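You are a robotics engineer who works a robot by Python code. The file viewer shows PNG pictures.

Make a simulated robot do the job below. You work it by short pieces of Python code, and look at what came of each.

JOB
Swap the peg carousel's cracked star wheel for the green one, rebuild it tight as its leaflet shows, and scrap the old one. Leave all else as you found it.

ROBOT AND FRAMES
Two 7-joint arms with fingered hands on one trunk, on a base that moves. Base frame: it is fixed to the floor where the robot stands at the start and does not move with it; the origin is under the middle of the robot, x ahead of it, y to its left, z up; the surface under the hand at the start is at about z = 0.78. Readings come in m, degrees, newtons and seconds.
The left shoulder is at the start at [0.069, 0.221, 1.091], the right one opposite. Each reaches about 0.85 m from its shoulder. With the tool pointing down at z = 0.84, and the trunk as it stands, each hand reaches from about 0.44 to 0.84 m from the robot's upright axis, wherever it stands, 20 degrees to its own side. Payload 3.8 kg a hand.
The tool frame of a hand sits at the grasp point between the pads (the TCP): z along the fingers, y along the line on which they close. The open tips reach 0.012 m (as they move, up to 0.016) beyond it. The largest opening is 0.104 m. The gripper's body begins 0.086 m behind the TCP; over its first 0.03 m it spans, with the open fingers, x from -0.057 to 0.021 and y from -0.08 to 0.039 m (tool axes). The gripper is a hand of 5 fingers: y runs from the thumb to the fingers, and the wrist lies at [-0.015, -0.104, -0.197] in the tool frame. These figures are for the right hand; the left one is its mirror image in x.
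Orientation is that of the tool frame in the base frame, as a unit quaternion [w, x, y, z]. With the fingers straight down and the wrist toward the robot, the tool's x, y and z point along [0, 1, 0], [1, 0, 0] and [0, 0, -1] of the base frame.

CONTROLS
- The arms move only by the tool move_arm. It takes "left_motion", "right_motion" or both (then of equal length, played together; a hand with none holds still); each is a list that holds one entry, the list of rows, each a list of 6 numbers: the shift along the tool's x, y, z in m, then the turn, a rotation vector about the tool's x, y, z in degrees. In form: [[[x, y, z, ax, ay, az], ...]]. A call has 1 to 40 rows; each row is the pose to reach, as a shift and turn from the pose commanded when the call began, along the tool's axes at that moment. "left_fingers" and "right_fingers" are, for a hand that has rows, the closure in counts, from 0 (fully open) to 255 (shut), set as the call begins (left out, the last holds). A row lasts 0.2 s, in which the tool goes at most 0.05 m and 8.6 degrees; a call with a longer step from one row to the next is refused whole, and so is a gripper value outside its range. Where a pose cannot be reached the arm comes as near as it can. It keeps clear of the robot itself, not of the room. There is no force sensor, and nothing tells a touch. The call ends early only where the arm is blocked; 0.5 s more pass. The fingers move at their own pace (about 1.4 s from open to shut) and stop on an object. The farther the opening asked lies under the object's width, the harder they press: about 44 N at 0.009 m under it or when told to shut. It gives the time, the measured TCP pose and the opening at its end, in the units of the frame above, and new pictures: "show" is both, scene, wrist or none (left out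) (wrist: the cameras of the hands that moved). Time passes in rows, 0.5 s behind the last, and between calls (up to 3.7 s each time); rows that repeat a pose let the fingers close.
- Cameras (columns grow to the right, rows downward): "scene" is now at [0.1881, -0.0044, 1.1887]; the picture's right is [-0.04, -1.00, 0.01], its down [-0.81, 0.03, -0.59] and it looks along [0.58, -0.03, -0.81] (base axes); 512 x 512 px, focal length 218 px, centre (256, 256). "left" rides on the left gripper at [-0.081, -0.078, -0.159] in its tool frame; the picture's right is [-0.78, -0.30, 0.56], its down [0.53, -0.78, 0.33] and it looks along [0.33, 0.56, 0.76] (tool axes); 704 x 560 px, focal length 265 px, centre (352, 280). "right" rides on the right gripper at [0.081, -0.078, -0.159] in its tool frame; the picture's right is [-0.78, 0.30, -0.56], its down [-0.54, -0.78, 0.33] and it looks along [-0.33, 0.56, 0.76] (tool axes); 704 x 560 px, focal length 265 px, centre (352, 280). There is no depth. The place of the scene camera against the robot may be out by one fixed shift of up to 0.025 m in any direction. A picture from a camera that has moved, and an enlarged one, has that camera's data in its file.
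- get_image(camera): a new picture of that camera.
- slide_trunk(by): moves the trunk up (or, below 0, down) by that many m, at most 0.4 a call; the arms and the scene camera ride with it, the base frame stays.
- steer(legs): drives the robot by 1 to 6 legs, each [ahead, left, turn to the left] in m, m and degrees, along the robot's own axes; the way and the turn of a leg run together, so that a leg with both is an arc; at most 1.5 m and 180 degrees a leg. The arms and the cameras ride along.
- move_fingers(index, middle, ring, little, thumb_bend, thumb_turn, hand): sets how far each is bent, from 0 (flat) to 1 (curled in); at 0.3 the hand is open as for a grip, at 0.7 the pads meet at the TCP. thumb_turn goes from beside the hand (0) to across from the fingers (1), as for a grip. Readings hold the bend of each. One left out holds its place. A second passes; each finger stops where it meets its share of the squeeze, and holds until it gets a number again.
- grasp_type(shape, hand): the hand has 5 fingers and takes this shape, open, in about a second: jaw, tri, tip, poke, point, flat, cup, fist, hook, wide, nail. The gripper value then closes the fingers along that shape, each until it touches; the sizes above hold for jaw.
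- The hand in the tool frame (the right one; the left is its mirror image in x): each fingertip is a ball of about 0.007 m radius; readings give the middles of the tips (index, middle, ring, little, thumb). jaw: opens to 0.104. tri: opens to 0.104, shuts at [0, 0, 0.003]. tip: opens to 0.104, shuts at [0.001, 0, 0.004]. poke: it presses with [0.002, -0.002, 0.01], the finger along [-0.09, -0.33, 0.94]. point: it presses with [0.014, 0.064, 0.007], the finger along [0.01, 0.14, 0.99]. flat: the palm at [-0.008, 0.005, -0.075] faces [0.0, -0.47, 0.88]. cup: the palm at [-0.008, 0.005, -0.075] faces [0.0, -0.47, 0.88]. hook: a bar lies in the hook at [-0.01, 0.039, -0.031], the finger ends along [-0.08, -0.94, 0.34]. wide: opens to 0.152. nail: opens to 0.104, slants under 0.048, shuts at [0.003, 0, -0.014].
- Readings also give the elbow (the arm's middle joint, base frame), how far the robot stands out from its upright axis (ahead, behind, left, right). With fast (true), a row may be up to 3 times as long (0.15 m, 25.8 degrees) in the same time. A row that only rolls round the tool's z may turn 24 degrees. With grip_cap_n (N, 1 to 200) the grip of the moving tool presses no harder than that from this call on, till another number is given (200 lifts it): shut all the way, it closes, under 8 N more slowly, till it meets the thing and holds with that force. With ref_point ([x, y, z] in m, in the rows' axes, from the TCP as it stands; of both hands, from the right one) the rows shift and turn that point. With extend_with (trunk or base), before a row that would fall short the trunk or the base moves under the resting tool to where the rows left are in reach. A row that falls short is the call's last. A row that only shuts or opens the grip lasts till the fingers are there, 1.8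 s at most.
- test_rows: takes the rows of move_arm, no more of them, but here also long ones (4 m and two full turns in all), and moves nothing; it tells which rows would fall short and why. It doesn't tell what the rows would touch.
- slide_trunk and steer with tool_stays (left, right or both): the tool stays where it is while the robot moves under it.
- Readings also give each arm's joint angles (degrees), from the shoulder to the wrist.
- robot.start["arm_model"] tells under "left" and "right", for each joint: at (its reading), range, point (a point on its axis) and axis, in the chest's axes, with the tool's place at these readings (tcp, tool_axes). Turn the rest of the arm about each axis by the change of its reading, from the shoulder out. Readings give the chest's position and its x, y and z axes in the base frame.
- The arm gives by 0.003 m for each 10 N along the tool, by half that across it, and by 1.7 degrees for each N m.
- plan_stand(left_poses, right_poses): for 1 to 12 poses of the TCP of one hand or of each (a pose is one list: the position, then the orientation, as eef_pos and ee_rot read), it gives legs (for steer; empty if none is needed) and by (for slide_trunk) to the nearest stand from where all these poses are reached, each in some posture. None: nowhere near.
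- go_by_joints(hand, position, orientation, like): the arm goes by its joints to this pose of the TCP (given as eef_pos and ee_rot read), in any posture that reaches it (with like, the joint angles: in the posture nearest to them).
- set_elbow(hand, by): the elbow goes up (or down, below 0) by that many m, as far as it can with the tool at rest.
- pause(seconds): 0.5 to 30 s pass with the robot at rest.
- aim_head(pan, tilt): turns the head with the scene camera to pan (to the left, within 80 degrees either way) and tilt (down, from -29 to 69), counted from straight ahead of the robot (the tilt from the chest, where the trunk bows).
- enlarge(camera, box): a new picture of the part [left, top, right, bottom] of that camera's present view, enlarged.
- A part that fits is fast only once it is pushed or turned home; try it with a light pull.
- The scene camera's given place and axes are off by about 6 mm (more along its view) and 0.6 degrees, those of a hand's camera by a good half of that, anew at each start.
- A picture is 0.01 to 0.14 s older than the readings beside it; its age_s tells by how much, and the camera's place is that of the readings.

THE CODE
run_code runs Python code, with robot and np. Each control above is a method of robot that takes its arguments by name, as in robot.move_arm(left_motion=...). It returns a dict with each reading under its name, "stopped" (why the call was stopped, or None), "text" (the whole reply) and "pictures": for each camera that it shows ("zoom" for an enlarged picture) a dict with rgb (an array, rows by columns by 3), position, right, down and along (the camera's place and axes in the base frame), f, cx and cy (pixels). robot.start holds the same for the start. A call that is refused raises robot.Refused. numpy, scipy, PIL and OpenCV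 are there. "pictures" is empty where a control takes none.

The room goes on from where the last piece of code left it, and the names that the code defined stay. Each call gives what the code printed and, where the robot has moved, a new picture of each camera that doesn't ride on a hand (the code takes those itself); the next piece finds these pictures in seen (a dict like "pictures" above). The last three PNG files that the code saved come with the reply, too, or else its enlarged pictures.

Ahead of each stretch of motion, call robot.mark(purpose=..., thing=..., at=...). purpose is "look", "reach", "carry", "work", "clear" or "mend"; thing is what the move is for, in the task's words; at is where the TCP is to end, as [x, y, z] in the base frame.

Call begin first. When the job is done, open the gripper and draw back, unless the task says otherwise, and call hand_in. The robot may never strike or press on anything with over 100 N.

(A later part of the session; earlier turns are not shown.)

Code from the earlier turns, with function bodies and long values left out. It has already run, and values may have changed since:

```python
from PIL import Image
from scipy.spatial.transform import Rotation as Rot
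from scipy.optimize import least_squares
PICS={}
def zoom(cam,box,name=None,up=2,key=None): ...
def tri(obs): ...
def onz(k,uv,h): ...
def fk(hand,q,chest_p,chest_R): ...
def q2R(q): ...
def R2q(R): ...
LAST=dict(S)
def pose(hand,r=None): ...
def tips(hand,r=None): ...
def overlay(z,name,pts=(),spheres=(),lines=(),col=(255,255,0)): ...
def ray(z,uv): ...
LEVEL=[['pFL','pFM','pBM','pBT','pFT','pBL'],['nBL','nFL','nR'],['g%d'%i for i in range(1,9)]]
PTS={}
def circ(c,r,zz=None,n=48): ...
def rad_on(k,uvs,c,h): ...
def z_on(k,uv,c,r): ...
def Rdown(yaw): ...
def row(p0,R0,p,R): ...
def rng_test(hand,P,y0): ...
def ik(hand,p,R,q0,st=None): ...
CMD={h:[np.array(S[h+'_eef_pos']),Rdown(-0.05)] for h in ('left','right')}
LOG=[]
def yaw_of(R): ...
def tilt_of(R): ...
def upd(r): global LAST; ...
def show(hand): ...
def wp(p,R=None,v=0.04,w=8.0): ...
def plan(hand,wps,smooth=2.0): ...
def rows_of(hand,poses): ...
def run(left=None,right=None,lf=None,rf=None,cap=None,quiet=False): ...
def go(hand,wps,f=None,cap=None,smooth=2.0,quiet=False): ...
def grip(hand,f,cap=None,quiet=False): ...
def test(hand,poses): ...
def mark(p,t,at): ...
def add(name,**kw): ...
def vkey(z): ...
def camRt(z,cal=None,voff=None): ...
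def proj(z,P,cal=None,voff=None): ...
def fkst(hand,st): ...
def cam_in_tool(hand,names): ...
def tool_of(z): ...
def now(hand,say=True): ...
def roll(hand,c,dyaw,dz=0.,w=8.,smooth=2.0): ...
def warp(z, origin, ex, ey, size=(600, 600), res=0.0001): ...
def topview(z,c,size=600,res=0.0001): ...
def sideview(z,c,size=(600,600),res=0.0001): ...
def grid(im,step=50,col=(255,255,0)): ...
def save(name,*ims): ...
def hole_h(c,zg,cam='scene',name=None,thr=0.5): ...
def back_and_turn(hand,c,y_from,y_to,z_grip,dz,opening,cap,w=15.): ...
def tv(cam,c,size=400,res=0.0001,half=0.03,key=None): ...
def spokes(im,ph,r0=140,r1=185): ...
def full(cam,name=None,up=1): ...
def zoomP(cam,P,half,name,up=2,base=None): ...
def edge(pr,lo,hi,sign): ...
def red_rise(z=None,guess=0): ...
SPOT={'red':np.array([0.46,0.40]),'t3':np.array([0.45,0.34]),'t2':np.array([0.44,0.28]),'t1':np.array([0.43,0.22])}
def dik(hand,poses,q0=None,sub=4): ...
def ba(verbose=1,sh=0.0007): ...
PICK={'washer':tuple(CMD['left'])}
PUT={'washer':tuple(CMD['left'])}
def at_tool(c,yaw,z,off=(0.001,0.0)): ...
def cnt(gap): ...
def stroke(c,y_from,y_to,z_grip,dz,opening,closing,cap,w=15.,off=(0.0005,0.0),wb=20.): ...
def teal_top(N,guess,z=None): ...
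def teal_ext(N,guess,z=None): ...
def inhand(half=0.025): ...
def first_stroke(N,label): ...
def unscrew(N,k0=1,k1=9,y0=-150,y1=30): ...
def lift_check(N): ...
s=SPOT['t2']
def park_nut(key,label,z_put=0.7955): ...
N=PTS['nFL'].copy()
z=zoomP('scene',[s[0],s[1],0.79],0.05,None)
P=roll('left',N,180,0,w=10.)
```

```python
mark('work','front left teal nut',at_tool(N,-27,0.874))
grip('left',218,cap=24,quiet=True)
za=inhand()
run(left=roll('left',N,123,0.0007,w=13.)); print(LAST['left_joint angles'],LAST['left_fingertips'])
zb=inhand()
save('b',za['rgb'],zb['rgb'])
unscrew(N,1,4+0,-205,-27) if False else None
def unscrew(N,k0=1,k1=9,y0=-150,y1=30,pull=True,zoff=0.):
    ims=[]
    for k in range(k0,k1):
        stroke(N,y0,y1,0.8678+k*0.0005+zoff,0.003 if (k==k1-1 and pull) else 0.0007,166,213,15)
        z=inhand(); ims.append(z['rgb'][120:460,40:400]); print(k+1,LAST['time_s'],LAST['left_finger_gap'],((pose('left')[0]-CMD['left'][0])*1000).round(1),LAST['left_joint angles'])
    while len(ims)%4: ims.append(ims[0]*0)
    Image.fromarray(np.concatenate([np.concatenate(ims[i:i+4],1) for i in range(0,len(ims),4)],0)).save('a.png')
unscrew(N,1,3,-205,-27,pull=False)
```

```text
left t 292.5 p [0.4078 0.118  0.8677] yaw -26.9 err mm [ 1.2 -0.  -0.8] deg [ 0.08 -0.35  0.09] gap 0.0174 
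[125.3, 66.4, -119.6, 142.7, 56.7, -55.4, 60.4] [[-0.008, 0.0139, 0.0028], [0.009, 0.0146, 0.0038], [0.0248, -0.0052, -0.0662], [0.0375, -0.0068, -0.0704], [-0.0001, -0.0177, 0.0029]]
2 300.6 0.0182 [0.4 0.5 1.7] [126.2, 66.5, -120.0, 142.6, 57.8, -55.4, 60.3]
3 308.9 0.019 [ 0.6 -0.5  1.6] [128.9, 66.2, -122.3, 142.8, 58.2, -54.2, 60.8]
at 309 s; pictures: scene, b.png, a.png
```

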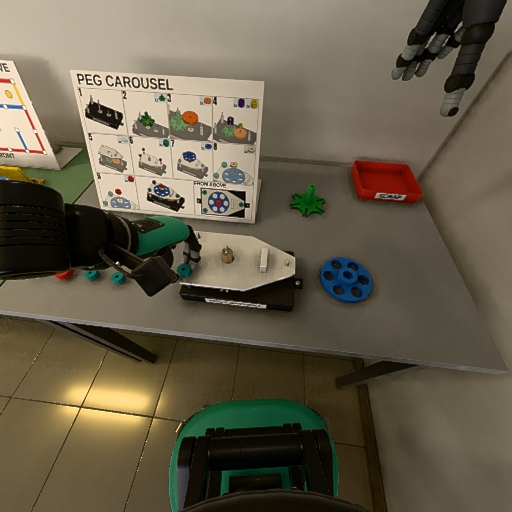

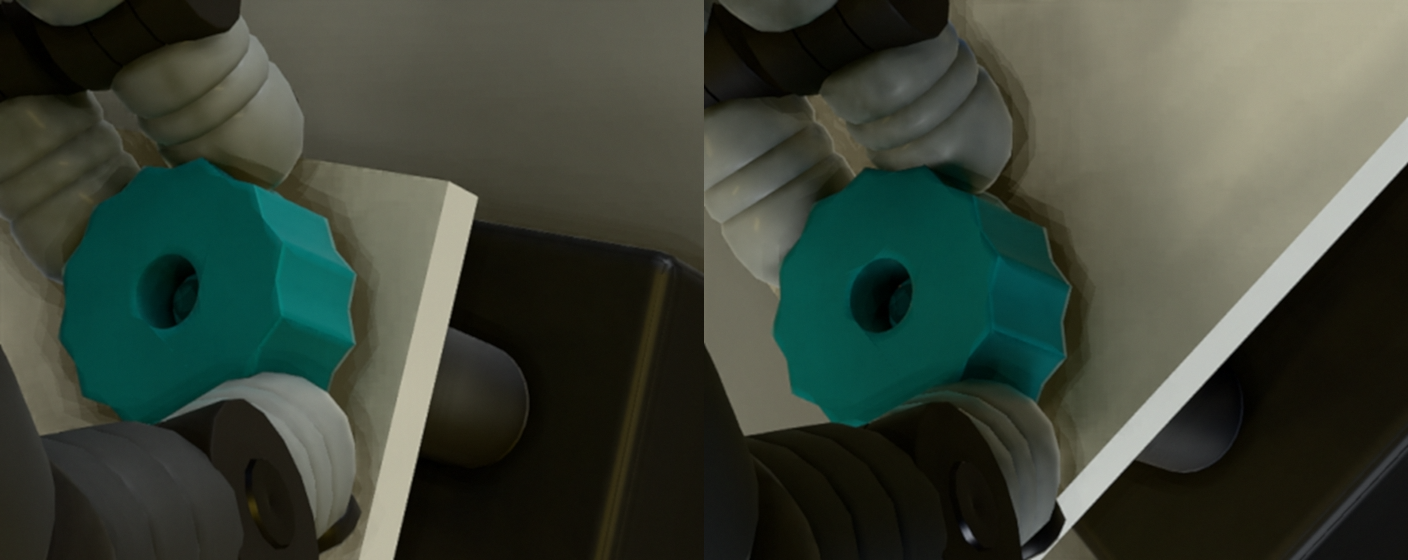

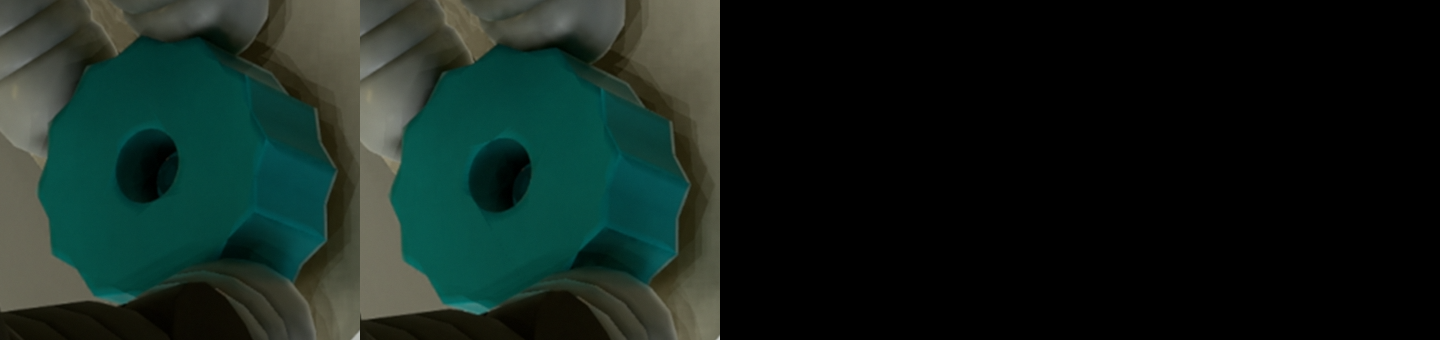

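```python
unscrew(N,3,9,-205,-27,zoff=-0.0003)
Image.open('a.png').save('c.png')
zs=zoomP('scene',N,0.04,None)
save('a',grid(sideview(PICS['s3'],N-[0,0,0.005],(500,700))),grid(sideview(zs,N-[0,0,0.005],(500,700))))
```

```text
4 317.2 0.0191 [1.3 1.3 0.2] [127.7, 66.3, -122.0, 142.7, 57.4, -54.2, 60.8]
5 325.4 0.0192 [ 0.  -0.4  1.6] [130.3, 65.9, -123.4, 142.9, 58.6, -54.0, 61.1]
6 333.5 0.0187 [-0.1 -0.1  1.6] [126.8, 66.7, -120.1, 142.9, 58.2, -55.2, 60.1]
7 341.8 0.0197 [1.8 0.1 1.2] [127.6, 66.8, -120.0, 143.1, 58.5, -55.4, 60.3]
8 349.8 0.019 [0.4 0.5 1.1] [127.6, 66.5, -121.2, 142.6, 58.3, -54.5, 60.3]
9 358.0 0.018 [0.3 0.1 2.2] [127.4, 66.7, -119.6, 143.0, 59.3, -55.7, 60.0]
at 358 s; pictures: scene, c.png, a.png
```

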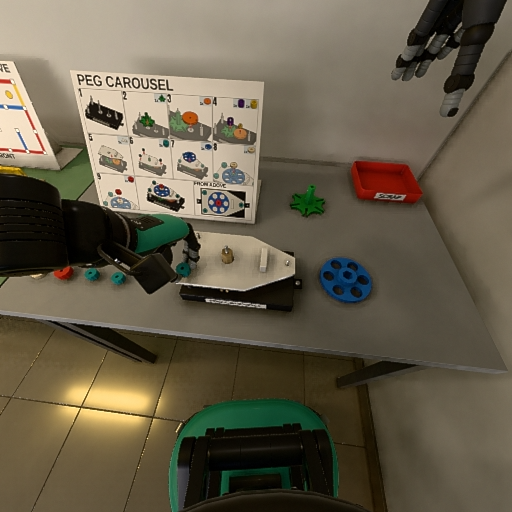

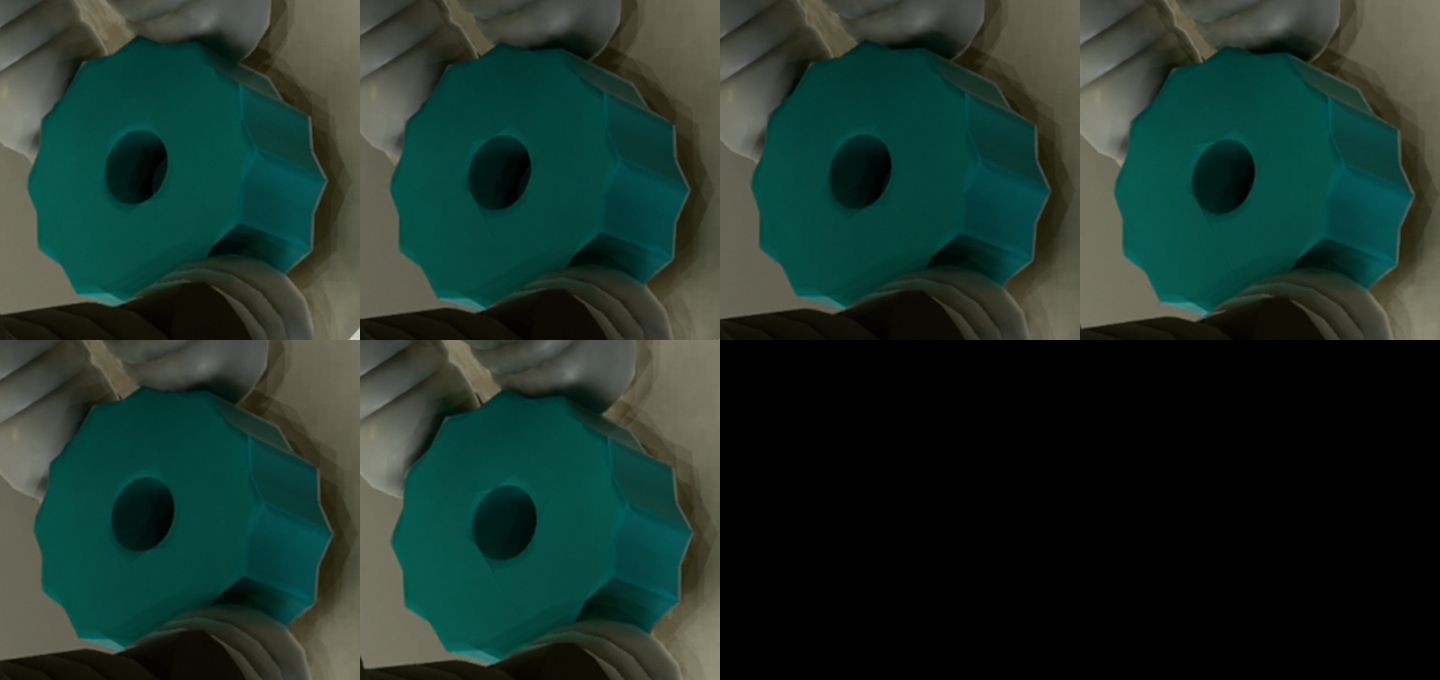

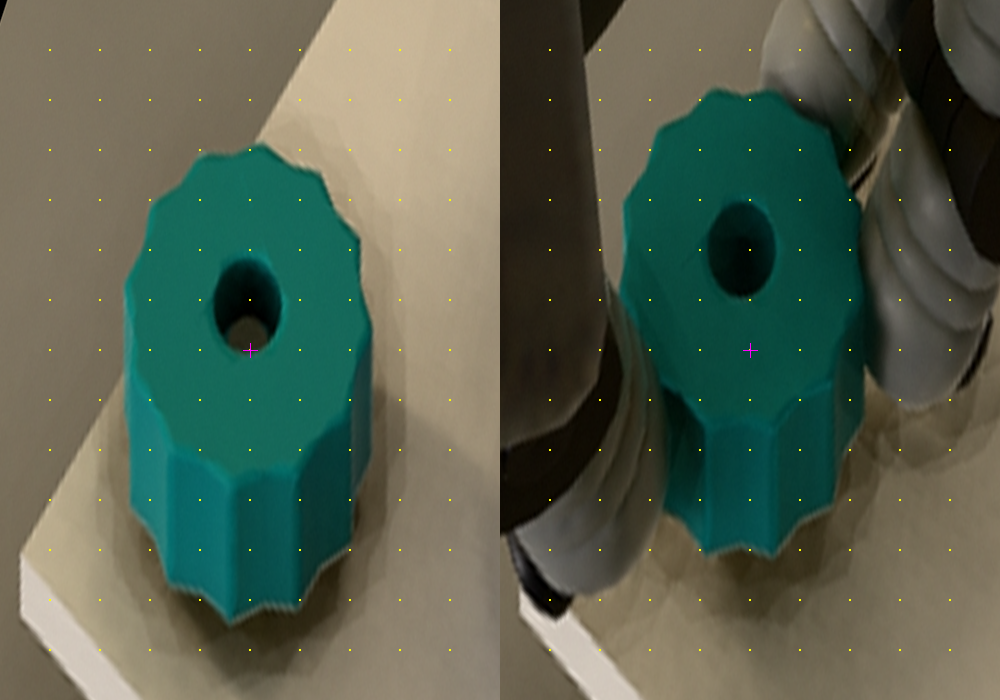

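```python
s=SPOT['t1']; p0=CMD['left'][0].copy()
mark('carry','front left teal nut',[s[0],s[1],0.7955])
P=plan('left',[wp([p0[0],p0[1],0.897],None,v=0.008),wp([0.425,0.19,0.895],-27),wp([s[0],s[1],0.85],-25,v=0.03),wp([s[0],s[1],0.803],-22,v=0.018),wp([s[0],s[1],0.7955],-22,v=0.004)])
test('left',P)
run(left=P); print(LAST['left_joint angles']); PUT['t1']=tuple(CMD['left'])
z=zoomP('scene',[s[0],s[1],0.79],0.05,None)
save('a',grid(sideview(z,[s[0],s[1],0.8],(700,700))))
z=zoomP('scene',[0.44,0.03,0.86],0.125,'s13')
z=zoomP('scene',[0.45,0.11,0.86],0.06,'s14')
```

```text
every row is in reach
left t 361.1 p [0.4309 0.2187 0.7977] yaw -22.0 err mm [ 0.9 -1.3  2.2] deg [ 0.38  0.26 -0.02] gap 0.0154 
[116.1, 83.1, -124.4, 135.6, 49.8, -45.6, 45.7]
at 361 s; pictures: scene, a.png, s13.png, s14.png
```

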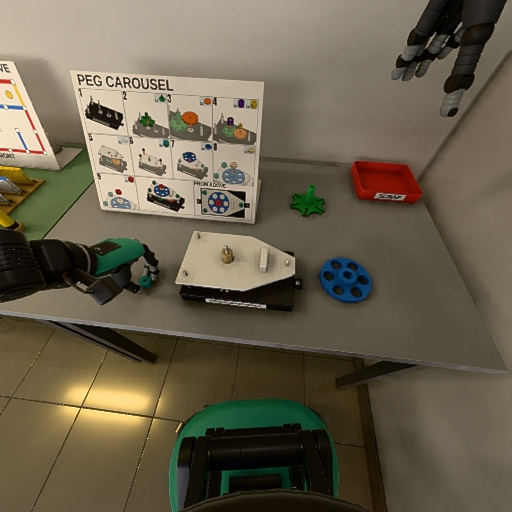

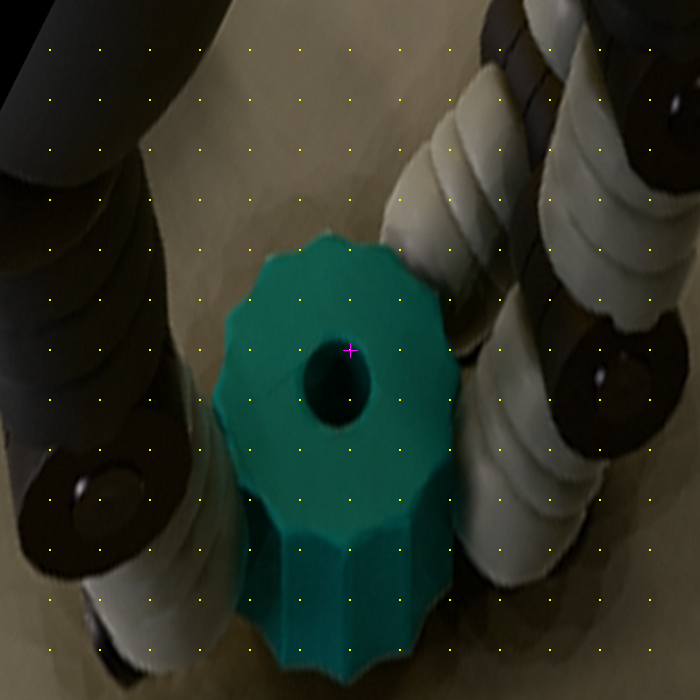

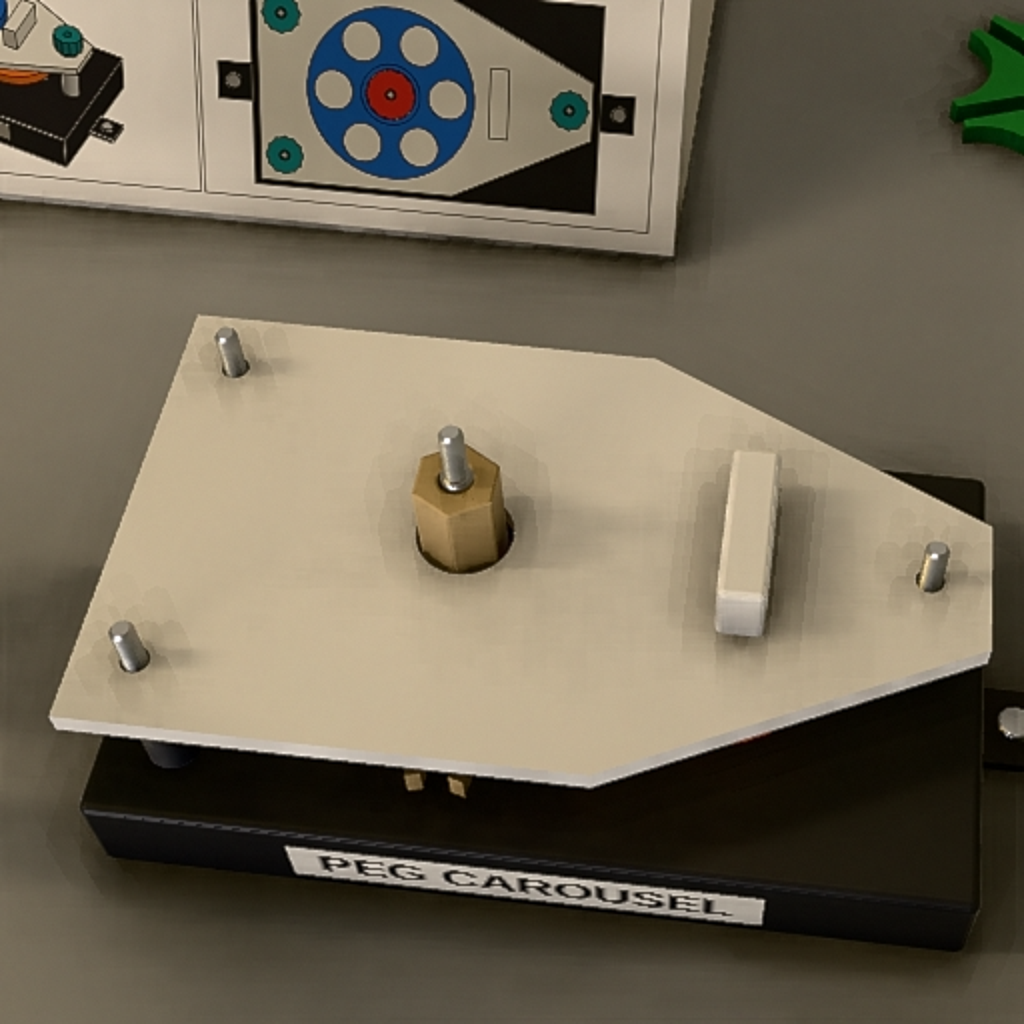

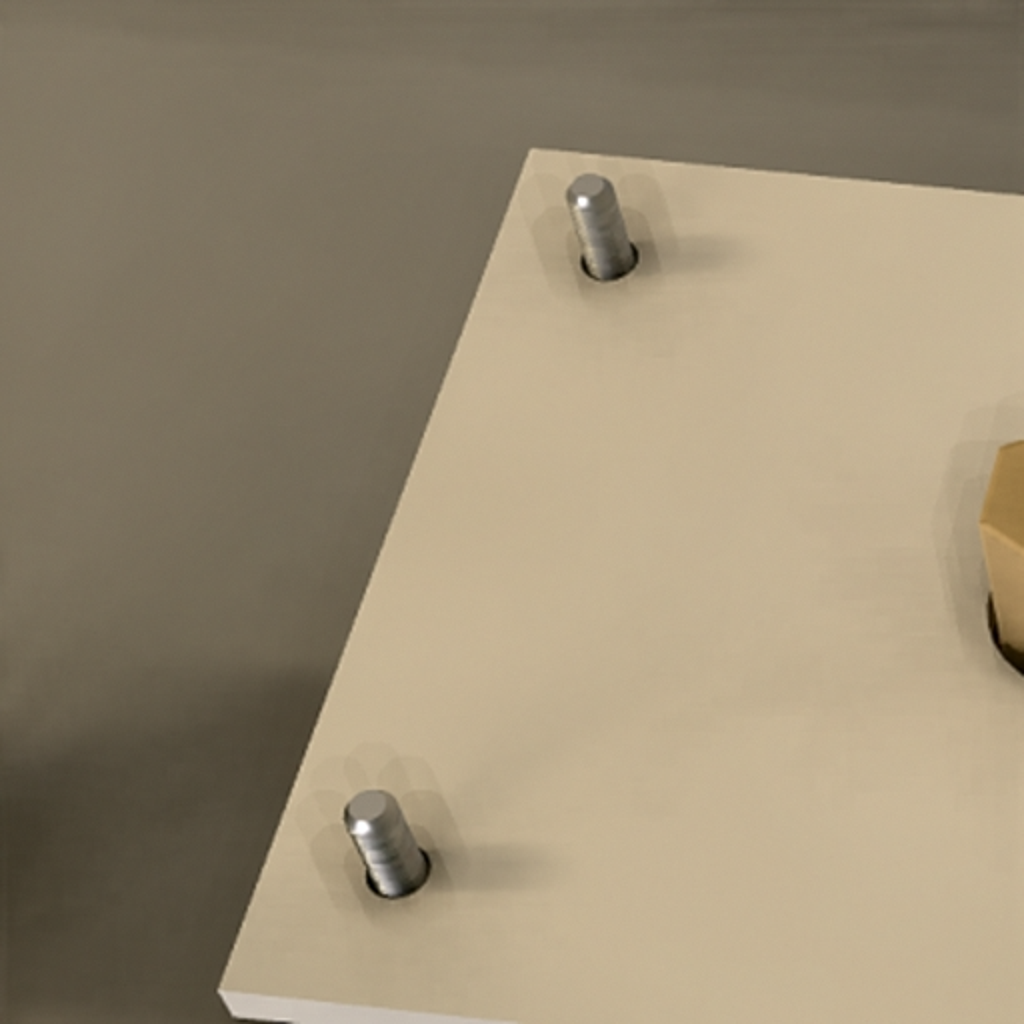

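```python
E=np.array([[l[2]['time_s'],yaw_of(l[1][1]),*((np.array(l[2]['left_eef_pos'])-l[1][0])*1000),l[2]['left_finger_gap']] for l in LOG if l[0]=='left'])
for t0,t1 in [(10,90),(90,130),(130,200),(200,285),(285,365)]:
    m=(E[:,0]>t0)&(E[:,0]<=t1)&(E[:,5]>0.03); print(t0,m.sum(),E[m,2:5].mean(0).round(2),E[m,2:5].std(0).round(2))
add('s14',stBL=(589,186),stFL=(370,805),pBL=(530,149),pFL=(219,991)); add('s13',stR=(937,549),stC=(451,433),pBM=(655,358),pBT=(993,526),pFT=(991,652),pFM=(594,777))
PLUMB=[['nRed','stC'],['nR','stR'],['nBL','stBL'],['nFL','stFL']]
for k in ('R','BL','FL'): PTS['st'+k]=PTS['n'+k]-[0,0,0.005]
LEVEL.append(['stR','stBL','stFL'])
ba(1)
for uv in [(232,680),(348,692)]: print(onz('s4',uv,0.8513))
h=tri([('s4',(236,590)),('l10',(1207,428))]);print(h)
h=tri([('s4',(388,243)),('l10',(1015,858))]);print(h)
print([onz('s4',uv,0.8675) for uv in [(236,590),(353,598),(388,243),(275,238)]])
```

```text
10 8 [ 0.07 -0.4   0.69] [0.57 0.39 0.44]
90 10 [ 0.15 -0.08  0.33] [1.   0.87 0.74]
130 8 [ 0.57 -0.34  0.63] [0.85 0.52 0.53]
200 11 [0.21 0.04 0.44] [0.93 0.32 0.67]
285 9 [ 0.64 -0.42  1.18] [0.86 1.18 0.52]
cost 47.5 394
scene [-0.41  0.73 -0.03] [-10.82 -14.66  -7.9 ] sd [0.11 0.13 0.11] [1.06 0.95 0.7 ]
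left [-0.2  -0.1   0.37] [ 0.07  3.03 -5.46] sd [0.11 0.08 0.11] [0.57 0.65 0.69]
right [-0.14 -0.08  0.14] [-1.45  0.47 -0.29] sd [0.15 0.17 0.13] [1.1  1.01 1.14]
pFL [0.3921 0.1362 0.8516] [0.4 0.4 1.1] maxres 4.2
pFM [0.3725 0.0123 0.8515] [0.4 0.5 1.1] maxres 3.9
nBL [0.4957 0.1046 0.8704] [0.4 0.4 1. ] maxres 0.8
nFL [0.4068 0.1186 0.8704] [0.4 0.4 1. ] maxres 4.8
nR [ 0.4224 -0.0713  0.8704] [0.5 0.6 1. ] maxres 4.0
nRed [0.4404 0.0424 0.9014] [0.4 0.4 1. ] maxres 1.7
scR [ 0.4167 -0.1032  0.7879] [0.6 0.7 1.4] maxres 1.7
gTop [ 0.6723 -0.1727  0.8419] [1.3 1.  1.5] maxres 0.7
stC [0.4404 0.0423 0.8928] [0.4 0.4 1. ] maxres 3.1
stR [ 0.4224 -0.0713  0.8658] [0.5 0.6 1.1] maxres 2.2
stBL [0.4958 0.1046 0.8659] [0.4 0.4 1.1] maxres 1.3
stFL [0.4068 0.1186 0.8659] [0.4 0.4 1.1] maxres 0.5
[ 0.4104 -0.0184  0.8513]
[ 0.4086 -0.0297  0.8513]
(array([ 0.4087, -0.0182,  0.8704]), [0.2, 0.2])
(array([ 0.4494, -0.0354,  0.8698]), [0.3, 0.3])
[array([ 0.4104, -0.0182,  0.8675]), array([ 0.4091, -0.0293,  0.8675]), array([ 0.4513, -0.036 ,  0.8675]), array([ 0.4523, -0.0246,  0.8675])]
at 361 s; pictures: none, as the robot has not moved
```

```python
C=PTS['stC'].copy(); AX=np.array([np.cos(np.radians(-99)),np.sin(np.radians(-99)),0])
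H=C+0.070*AX
mark('clear','front left teal nut',[s[0],s[1],0.84])
grip('left',166,quiet=True)
ph=at_tool(H,-99,0.8617,(0.0003,0))
mark('reach','top plate',ph)
P=plan('left',[wp([s[0],s[1],0.84],-24,v=0.02),wp([0.435,0.17,0.915],-45),wp([0.432,0.01,0.925],-97),wp([ph[0],ph[1],0.895],-99,v=0.025),wp(ph,-99,v=0.012)])
test('left',P)
run(left=P); print(LAST['left_joint angles'])
z=zoomP('scene',[s[0],s[1],0.79],0.05,None); PICS['s_t1']=z
z=zoomP('scene',[H[0],H[1],0.86],0.05,'a')
z=zoomP('left',[H[0],H[1]+0.04,0.855],0.11,'l14')
```

```text
every row is in reach
left t 366.7 p [ 0.4298 -0.0288  0.864 ] yaw -99.1 err mm [ 0.6 -2.1  2.3] deg [-0.11  0.01 -0.06] gap 0.0337 
[109.5, 35.3, -103.2, 106.4, 116.4, -48.7, -39.4]
at 367 s; pictures: scene, a.png, l14.png
```

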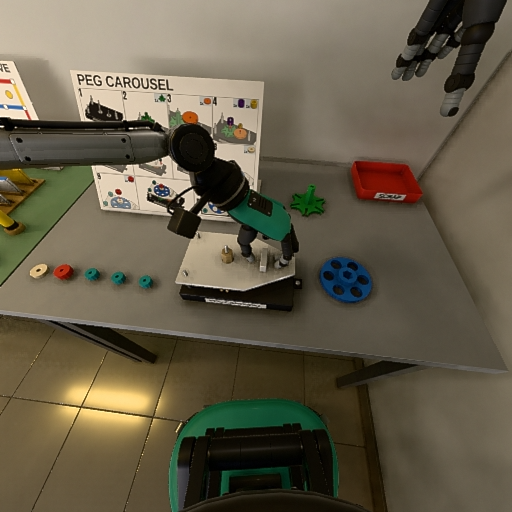

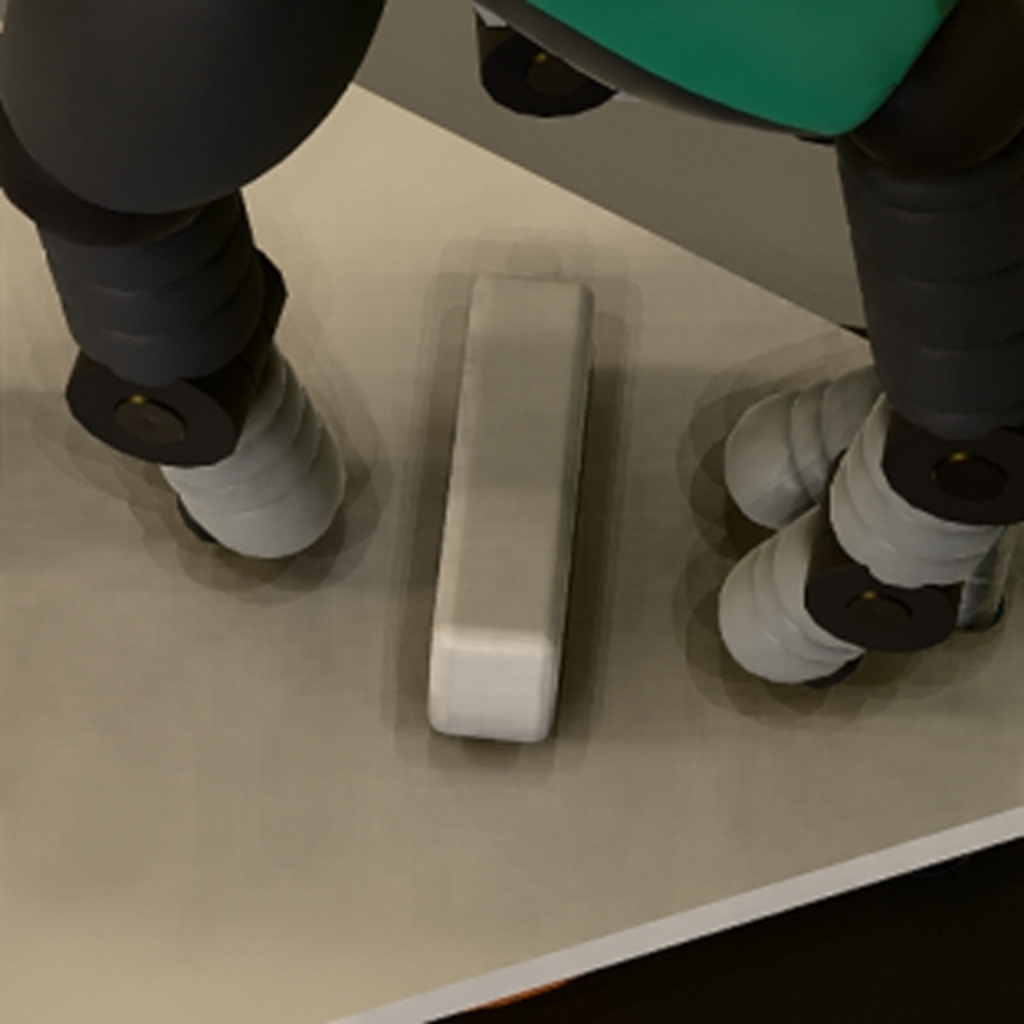

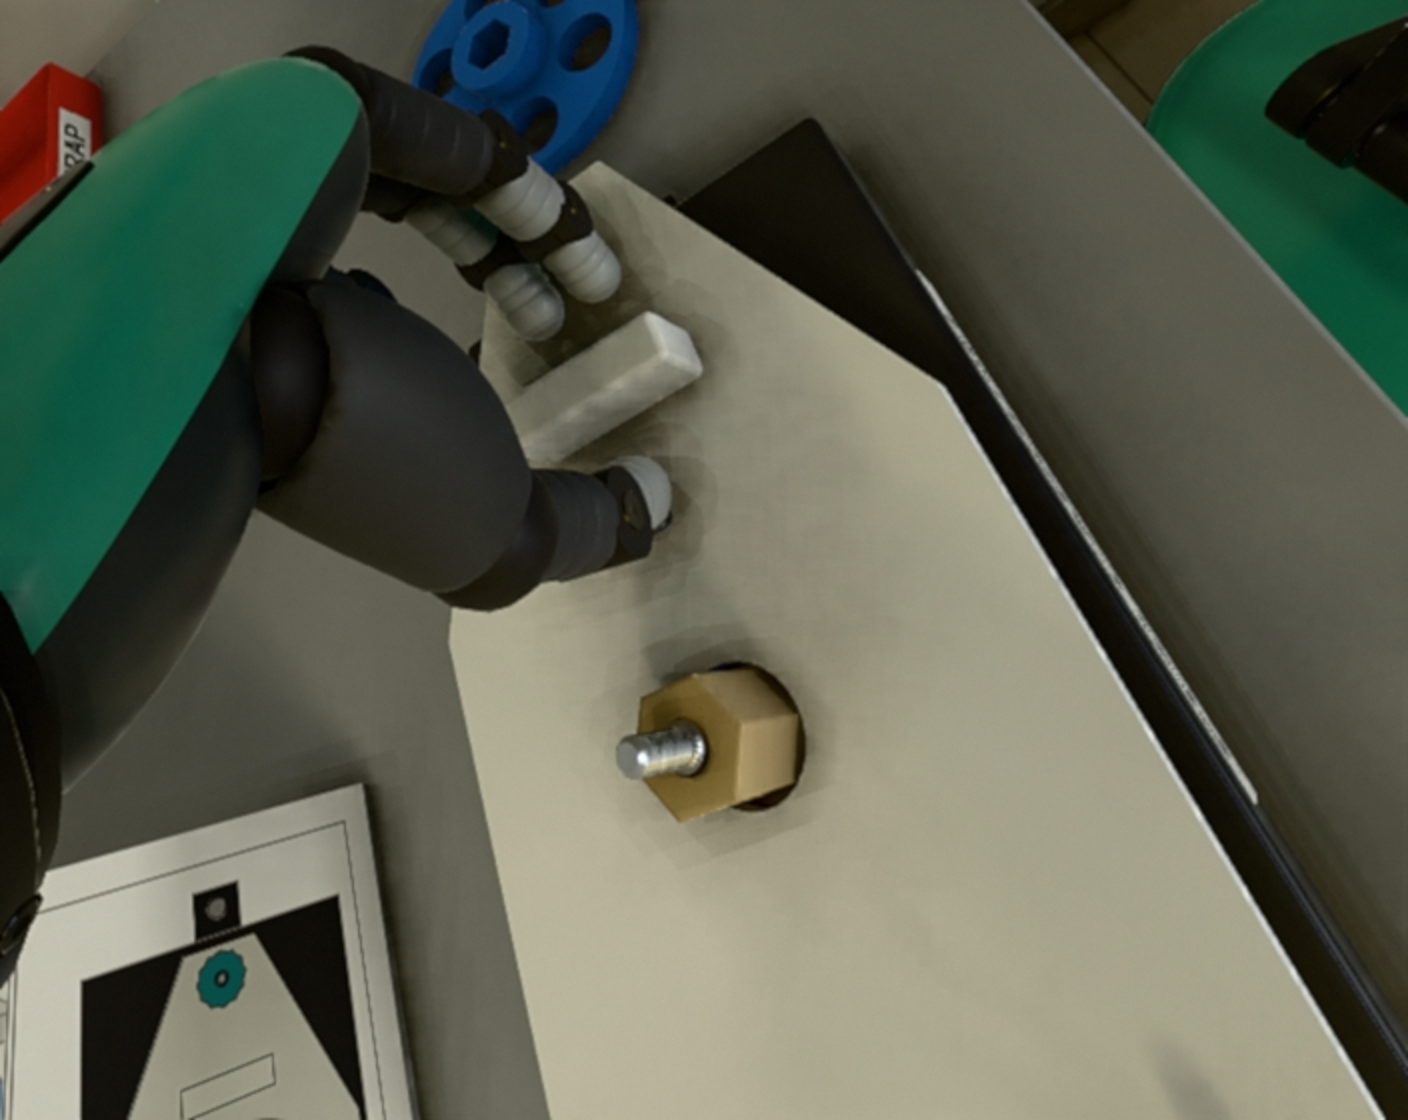

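```python
grip('left',255,cap=44)
print(LAST['left_fingertips'])
PICK['plate']=tuple(CMD['left'])
za=zoomP('left',[H[0],H[1]+0.06,0.855],0.14,None); PICS['pl0']=za
SPOT['plate']=np.array([0.553,0.25])
mark('carry','top plate',[0.553,0.25,0.797])
p0=CMD['left'][0].copy()
go('left',[wp(p0+[0,0,0.008],None,v=0.003)],smooth=1.5)
print(LAST['left_fingertips'])
z=zoomP('scene',[0.44,0.03,0.86],0.125,'s15')
```

```text
left t 367.4 p [ 0.4312 -0.0276  0.8653] yaw -99.1 err mm [ 2.  -0.9  3.6] deg [ 0.11 -0.12 -0.06] gap 0.0157 
[[-0.0084, 0.0148, 0.0045], [0.0086, 0.0163, 0.004], [0.0254, -0.0065, -0.0555], [0.0365, -0.0083, -0.0616], [0.0006, -0.0201, 0.0045]]
left t 369.1 p [ 0.4315 -0.0281  0.8721] yaw -98.9 err mm [ 2.3 -1.4  2.4] deg [-0.11  0.01  0.05] gap 0.0034 
[[-0.0076, 0.009, 0.0039], [0.009, 0.0087, 0.0031], [0.0247, -0.0061, -0.0634], [0.0362, -0.0058, -0.0688], [0.0, -0.0114, 0.0023]]
at 369 s; pictures: scene, s15.png
```

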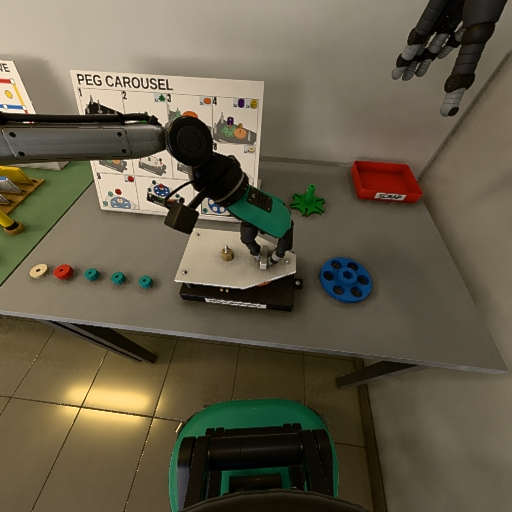

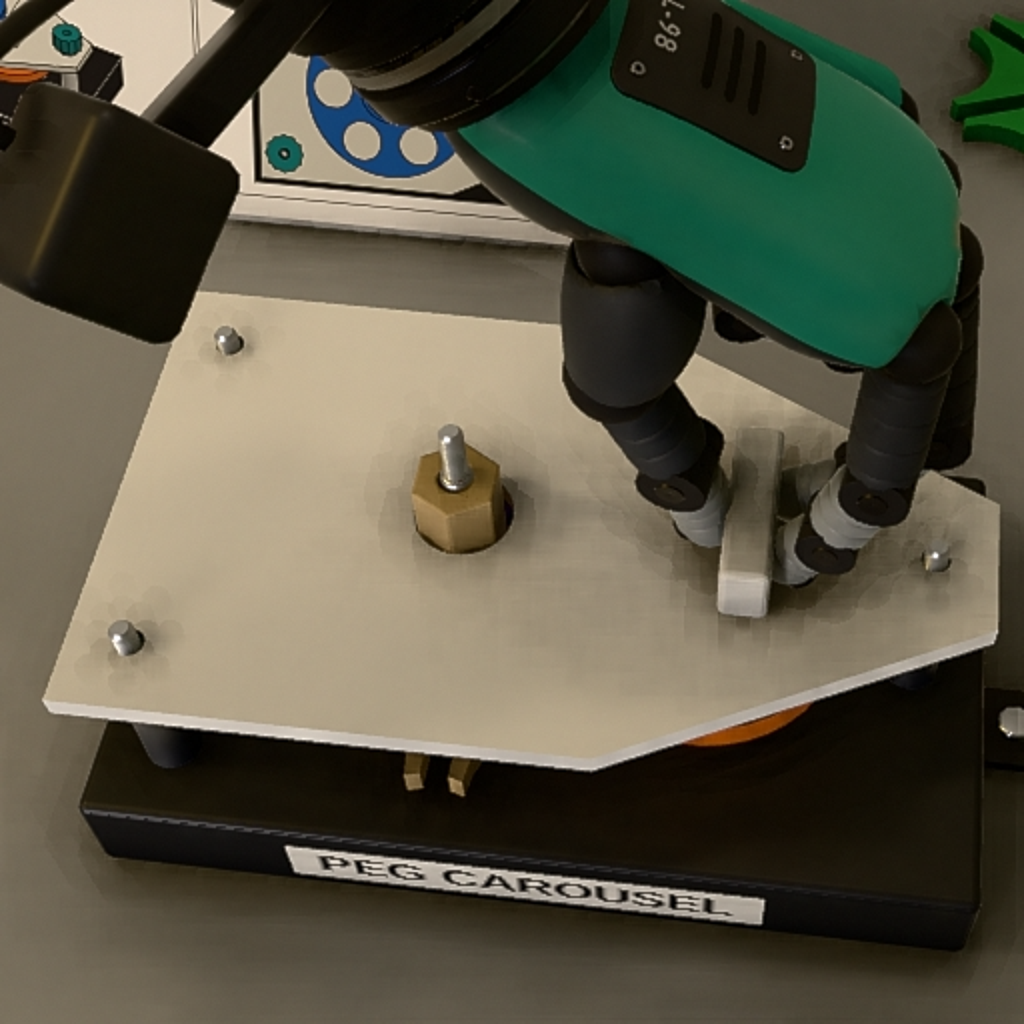

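```python
go('left',[wp(p0+[0,0,0.024],None,v=0.006),wp(p0+[0,0,0.062],None,v=0.012)],smooth=1.5)
print(LAST['left_fingertips'])
z=zoomP('scene',[0.44,0.03,0.88],0.135,'s16')
z=zoomP('left',[H[0],H[1]+0.06,0.855+0.062],0.14,'pl1',up=1)
```

```text
left t 371.1 p [ 0.4295 -0.0265  0.9245] yaw -98.9 err mm [0.3 0.2 0.8] deg [-0.11  0.01  0.05] gap 0.003 
[[-0.0076, 0.009, 0.0039], [0.009, 0.0087, 0.0031], [0.0254, -0.0051, -0.0651], [0.037, -0.006, -0.0711], [0.0, -0.0114, 0.0023]]
at 371 s; pictures: scene, s16.png, pl1.png
```

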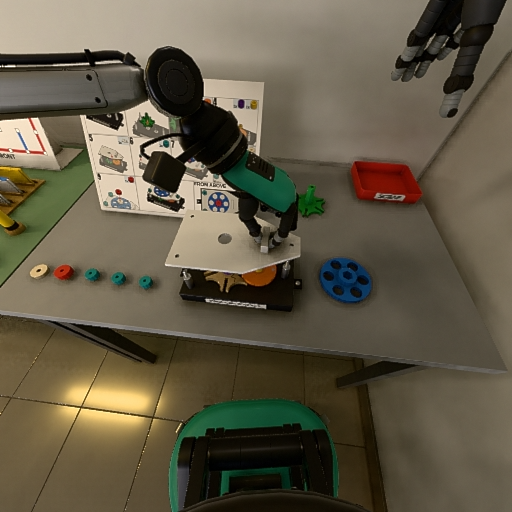

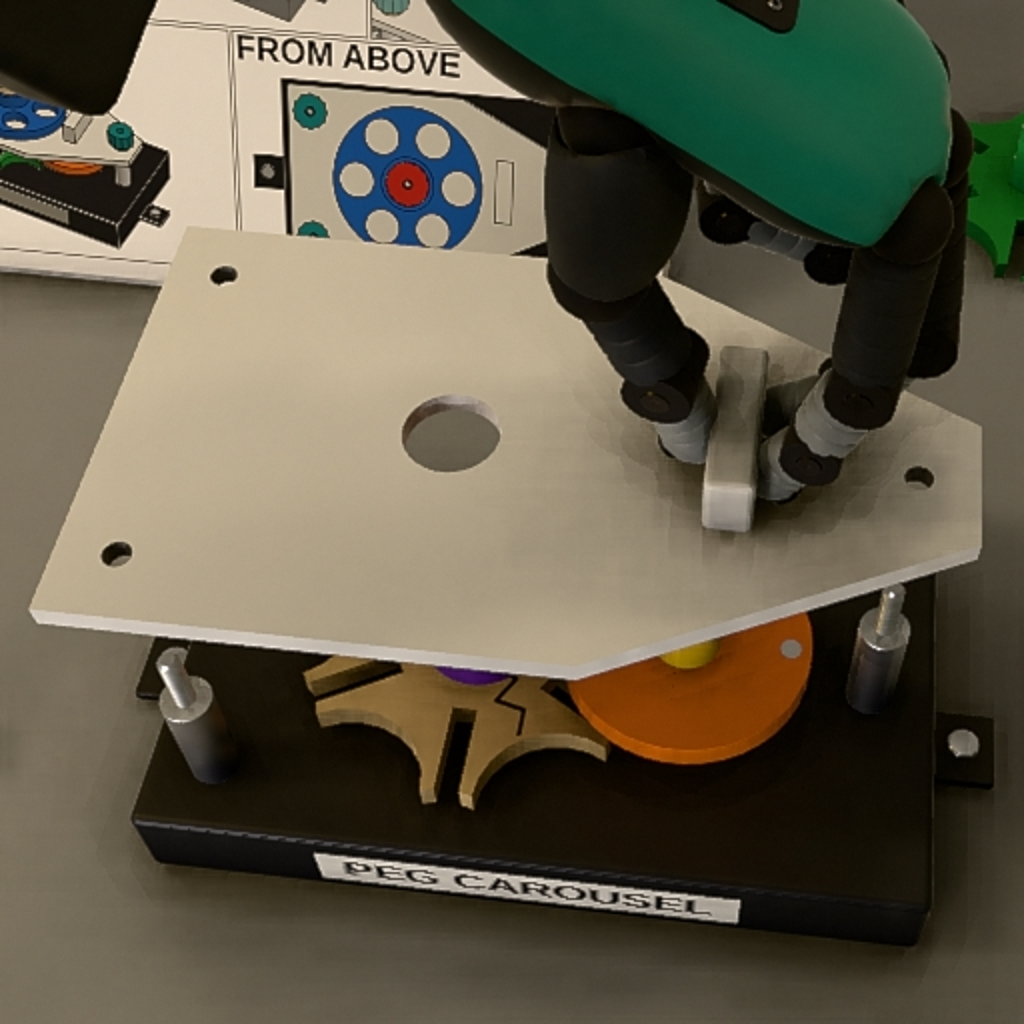

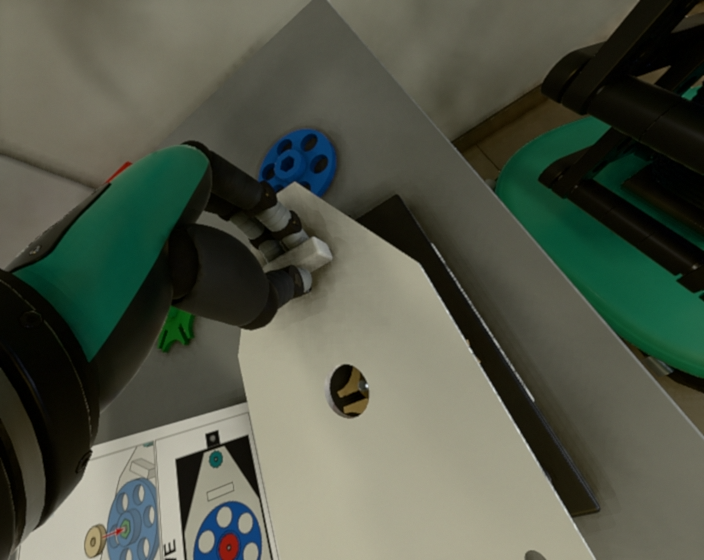

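```python
TX=np.array([-AX[1],AX[0],0])   # across the plate, pointing away from the robot
def CF(s,t,z): return np.array([C[0],C[1],0])+s*AX+t*TX+[0,0,z]
def toCF(P): d=np.asarray(P)-[C[0],C[1],0]; return np.array([d@AX,d@TX,d[2]])
for k in ['pFL','pBL','pFM','pBM','pFT','pBT','stR','stFL','stBL']: print(k,(toCF(PTS[k])*1000).round(1))
def rigid(obs,c0,prior=None,say=True):
    """obs: (picture, pixel, model point); returns shift and rotation about c0"""
    def f(x):
        R=Rot.from_rotvec(x[3:]).as_matrix()
        r=[(proj(z,c0+x[:3]+R@(P-c0))-np.array(uv))/(z['f']*z['up'])/0.001 for z,uv,P in obs]
        if prior is not None: r.append((x-prior[0])/prior[1])
        return np.concatenate(r)
    s=least_squares(f,np.zeros(6) if prior is None else prior[0],x_scale=0.001)
    sd=np.sqrt(np.diag(np.linalg.pinv(s.jac.T@s.jac)))
    if say: print('shift mm',(s.x[:3]*1000).round(2),'rot deg',np.degrees(s.x[3:]).round(2),'sd',(sd[:3]*1000).round(2),np.degrees(sd[3:]).round(2),'rms',np.sqrt(np.mean(s.fun**2)).round(2))
    return s.x
PM={k:PTS[k].copy() for k in ['pFL','pBL','pFM','pBM','pFT','pBT']}
for k in ['R','FL','BL']: PM['h'+k]=np.array([*PTS['st'+k][:2],0.8515])
z=PICS['s16']
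x=rigid([(z,uv,PM[k]) for k,uv in dict(hBL=(223,274),hFL=(117,553),hR=(919,477),pBL=(187,227),pFL=(30,608),pFM=(577,669),pFT=(980,548),pBT=(981,427)).items()],CF(0.07,0,0.8515))
```

```text
pFL [-85.2 -62.5 851.6]
pBL [-85.1  62.1 851.6]
pFM [ 40.3 -62.4 851.5]
pBM [ 40.1  62.5 851.6]
pFT [130.5 -18.1 851.5]
pBT [130.7  17.9 851.7]
stR [115.1  -0.  865.8]
stFL [-70.1 -45.1 865.9]
stBL [-70.1  44.9 865.9]
shift mm [ 0.87  0.52 60.52] rot deg [-0.09 -1.29 -0.06] sd [0.39 0.16 0.52] [0.25 0.27 0.16] rms 0.83
at 371 s; pictures: none, as the robot has not moved
```

```python
s=SPOT['plate']
P=plan('left',[wp([0.45,0.03,0.927],-99,v=0.025),wp([s[0]-0.005,s[1]-0.01,0.915],-99,v=0.035),wp([s[0],s[1],0.87],-99,v=0.03),wp([s[0],s[1],0.806],-99,v=0.02),wp([s[0],s[1],0.7975],-99,v=0.004)],smooth=3)
test('left',P)
run(left=P); PUT['plate']=tuple(CMD['left'])
z=zoomP('scene',[0.565,0.29,0.785],0.15,'s17')
z=zoomP('scene',[0.44,0.02,0.84],0.11,'s18')
```

```text
every row is in reach
left t 375.4 p [0.5548 0.2513 0.799 ] yaw -98.9 err mm [1.8 1.3 1.5] deg [ 0.23 -0.02  0.05] gap 0.0028
at 375 s; pictures: scene, s17.png, s18.png
```

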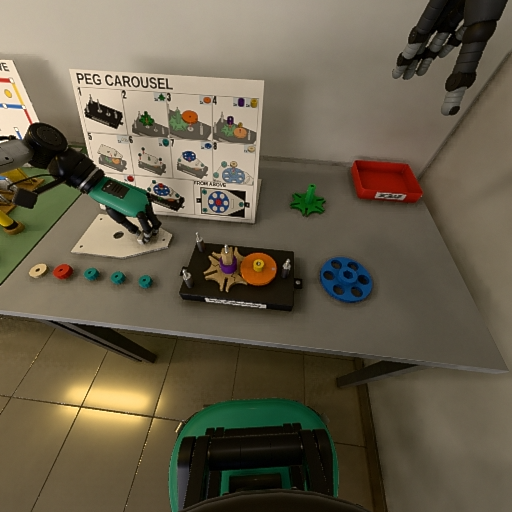

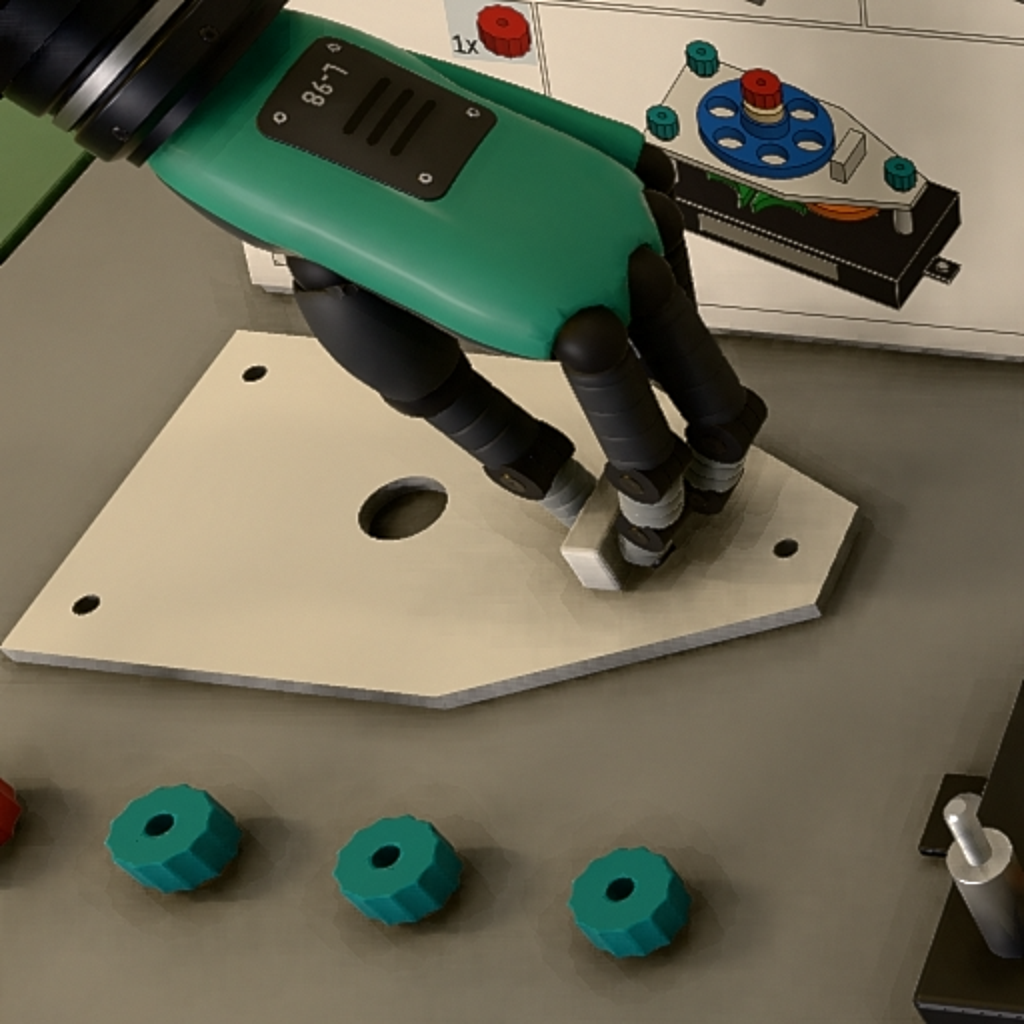

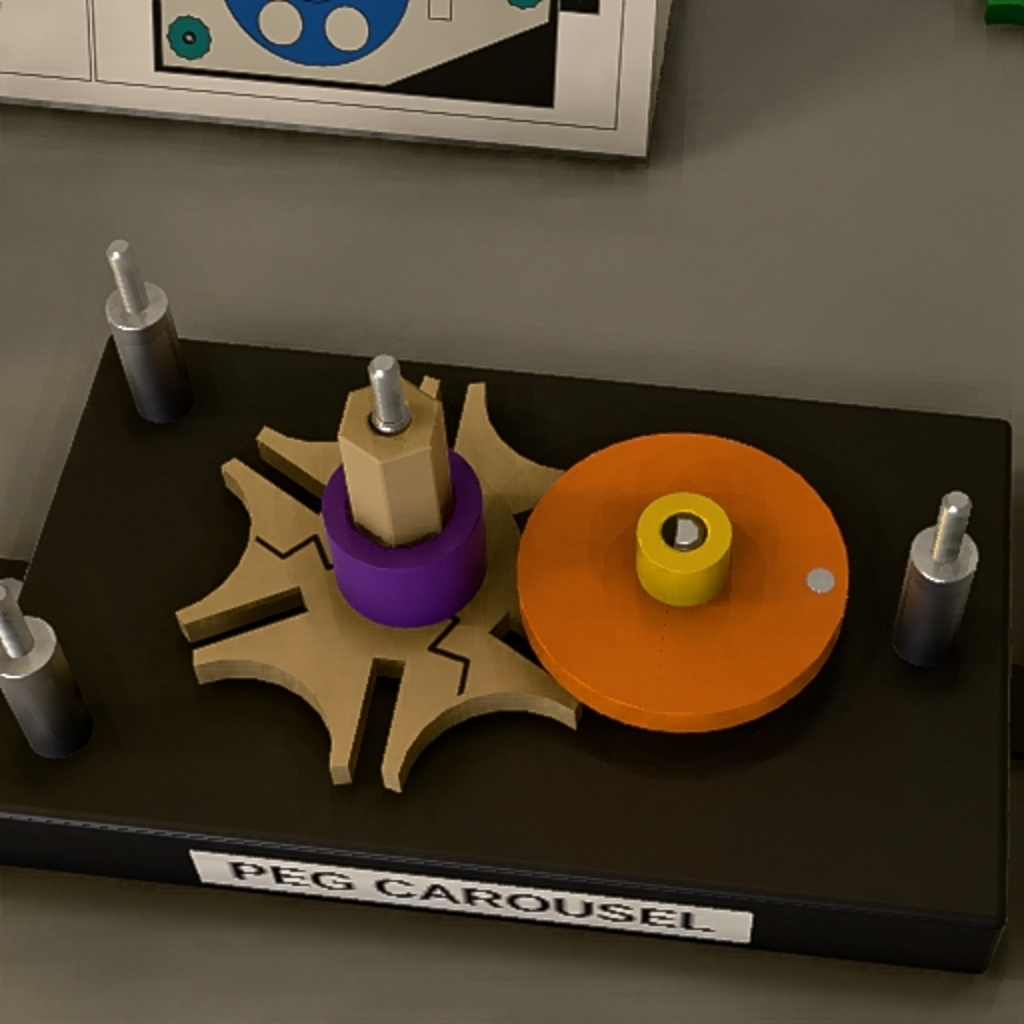

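```python
D0=CF(0.06,0,0.83)
z=zoomP('scene',D0,0.05,'s19')
z=zoomP('scene',CF(0,0,0.845),0.06,'s20')
z=zoomP('right',CF(0.06,0,0.83),0.05,'r2')
```

```text
at 375 s; pictures: s19.png, s20.png, r2.png
```

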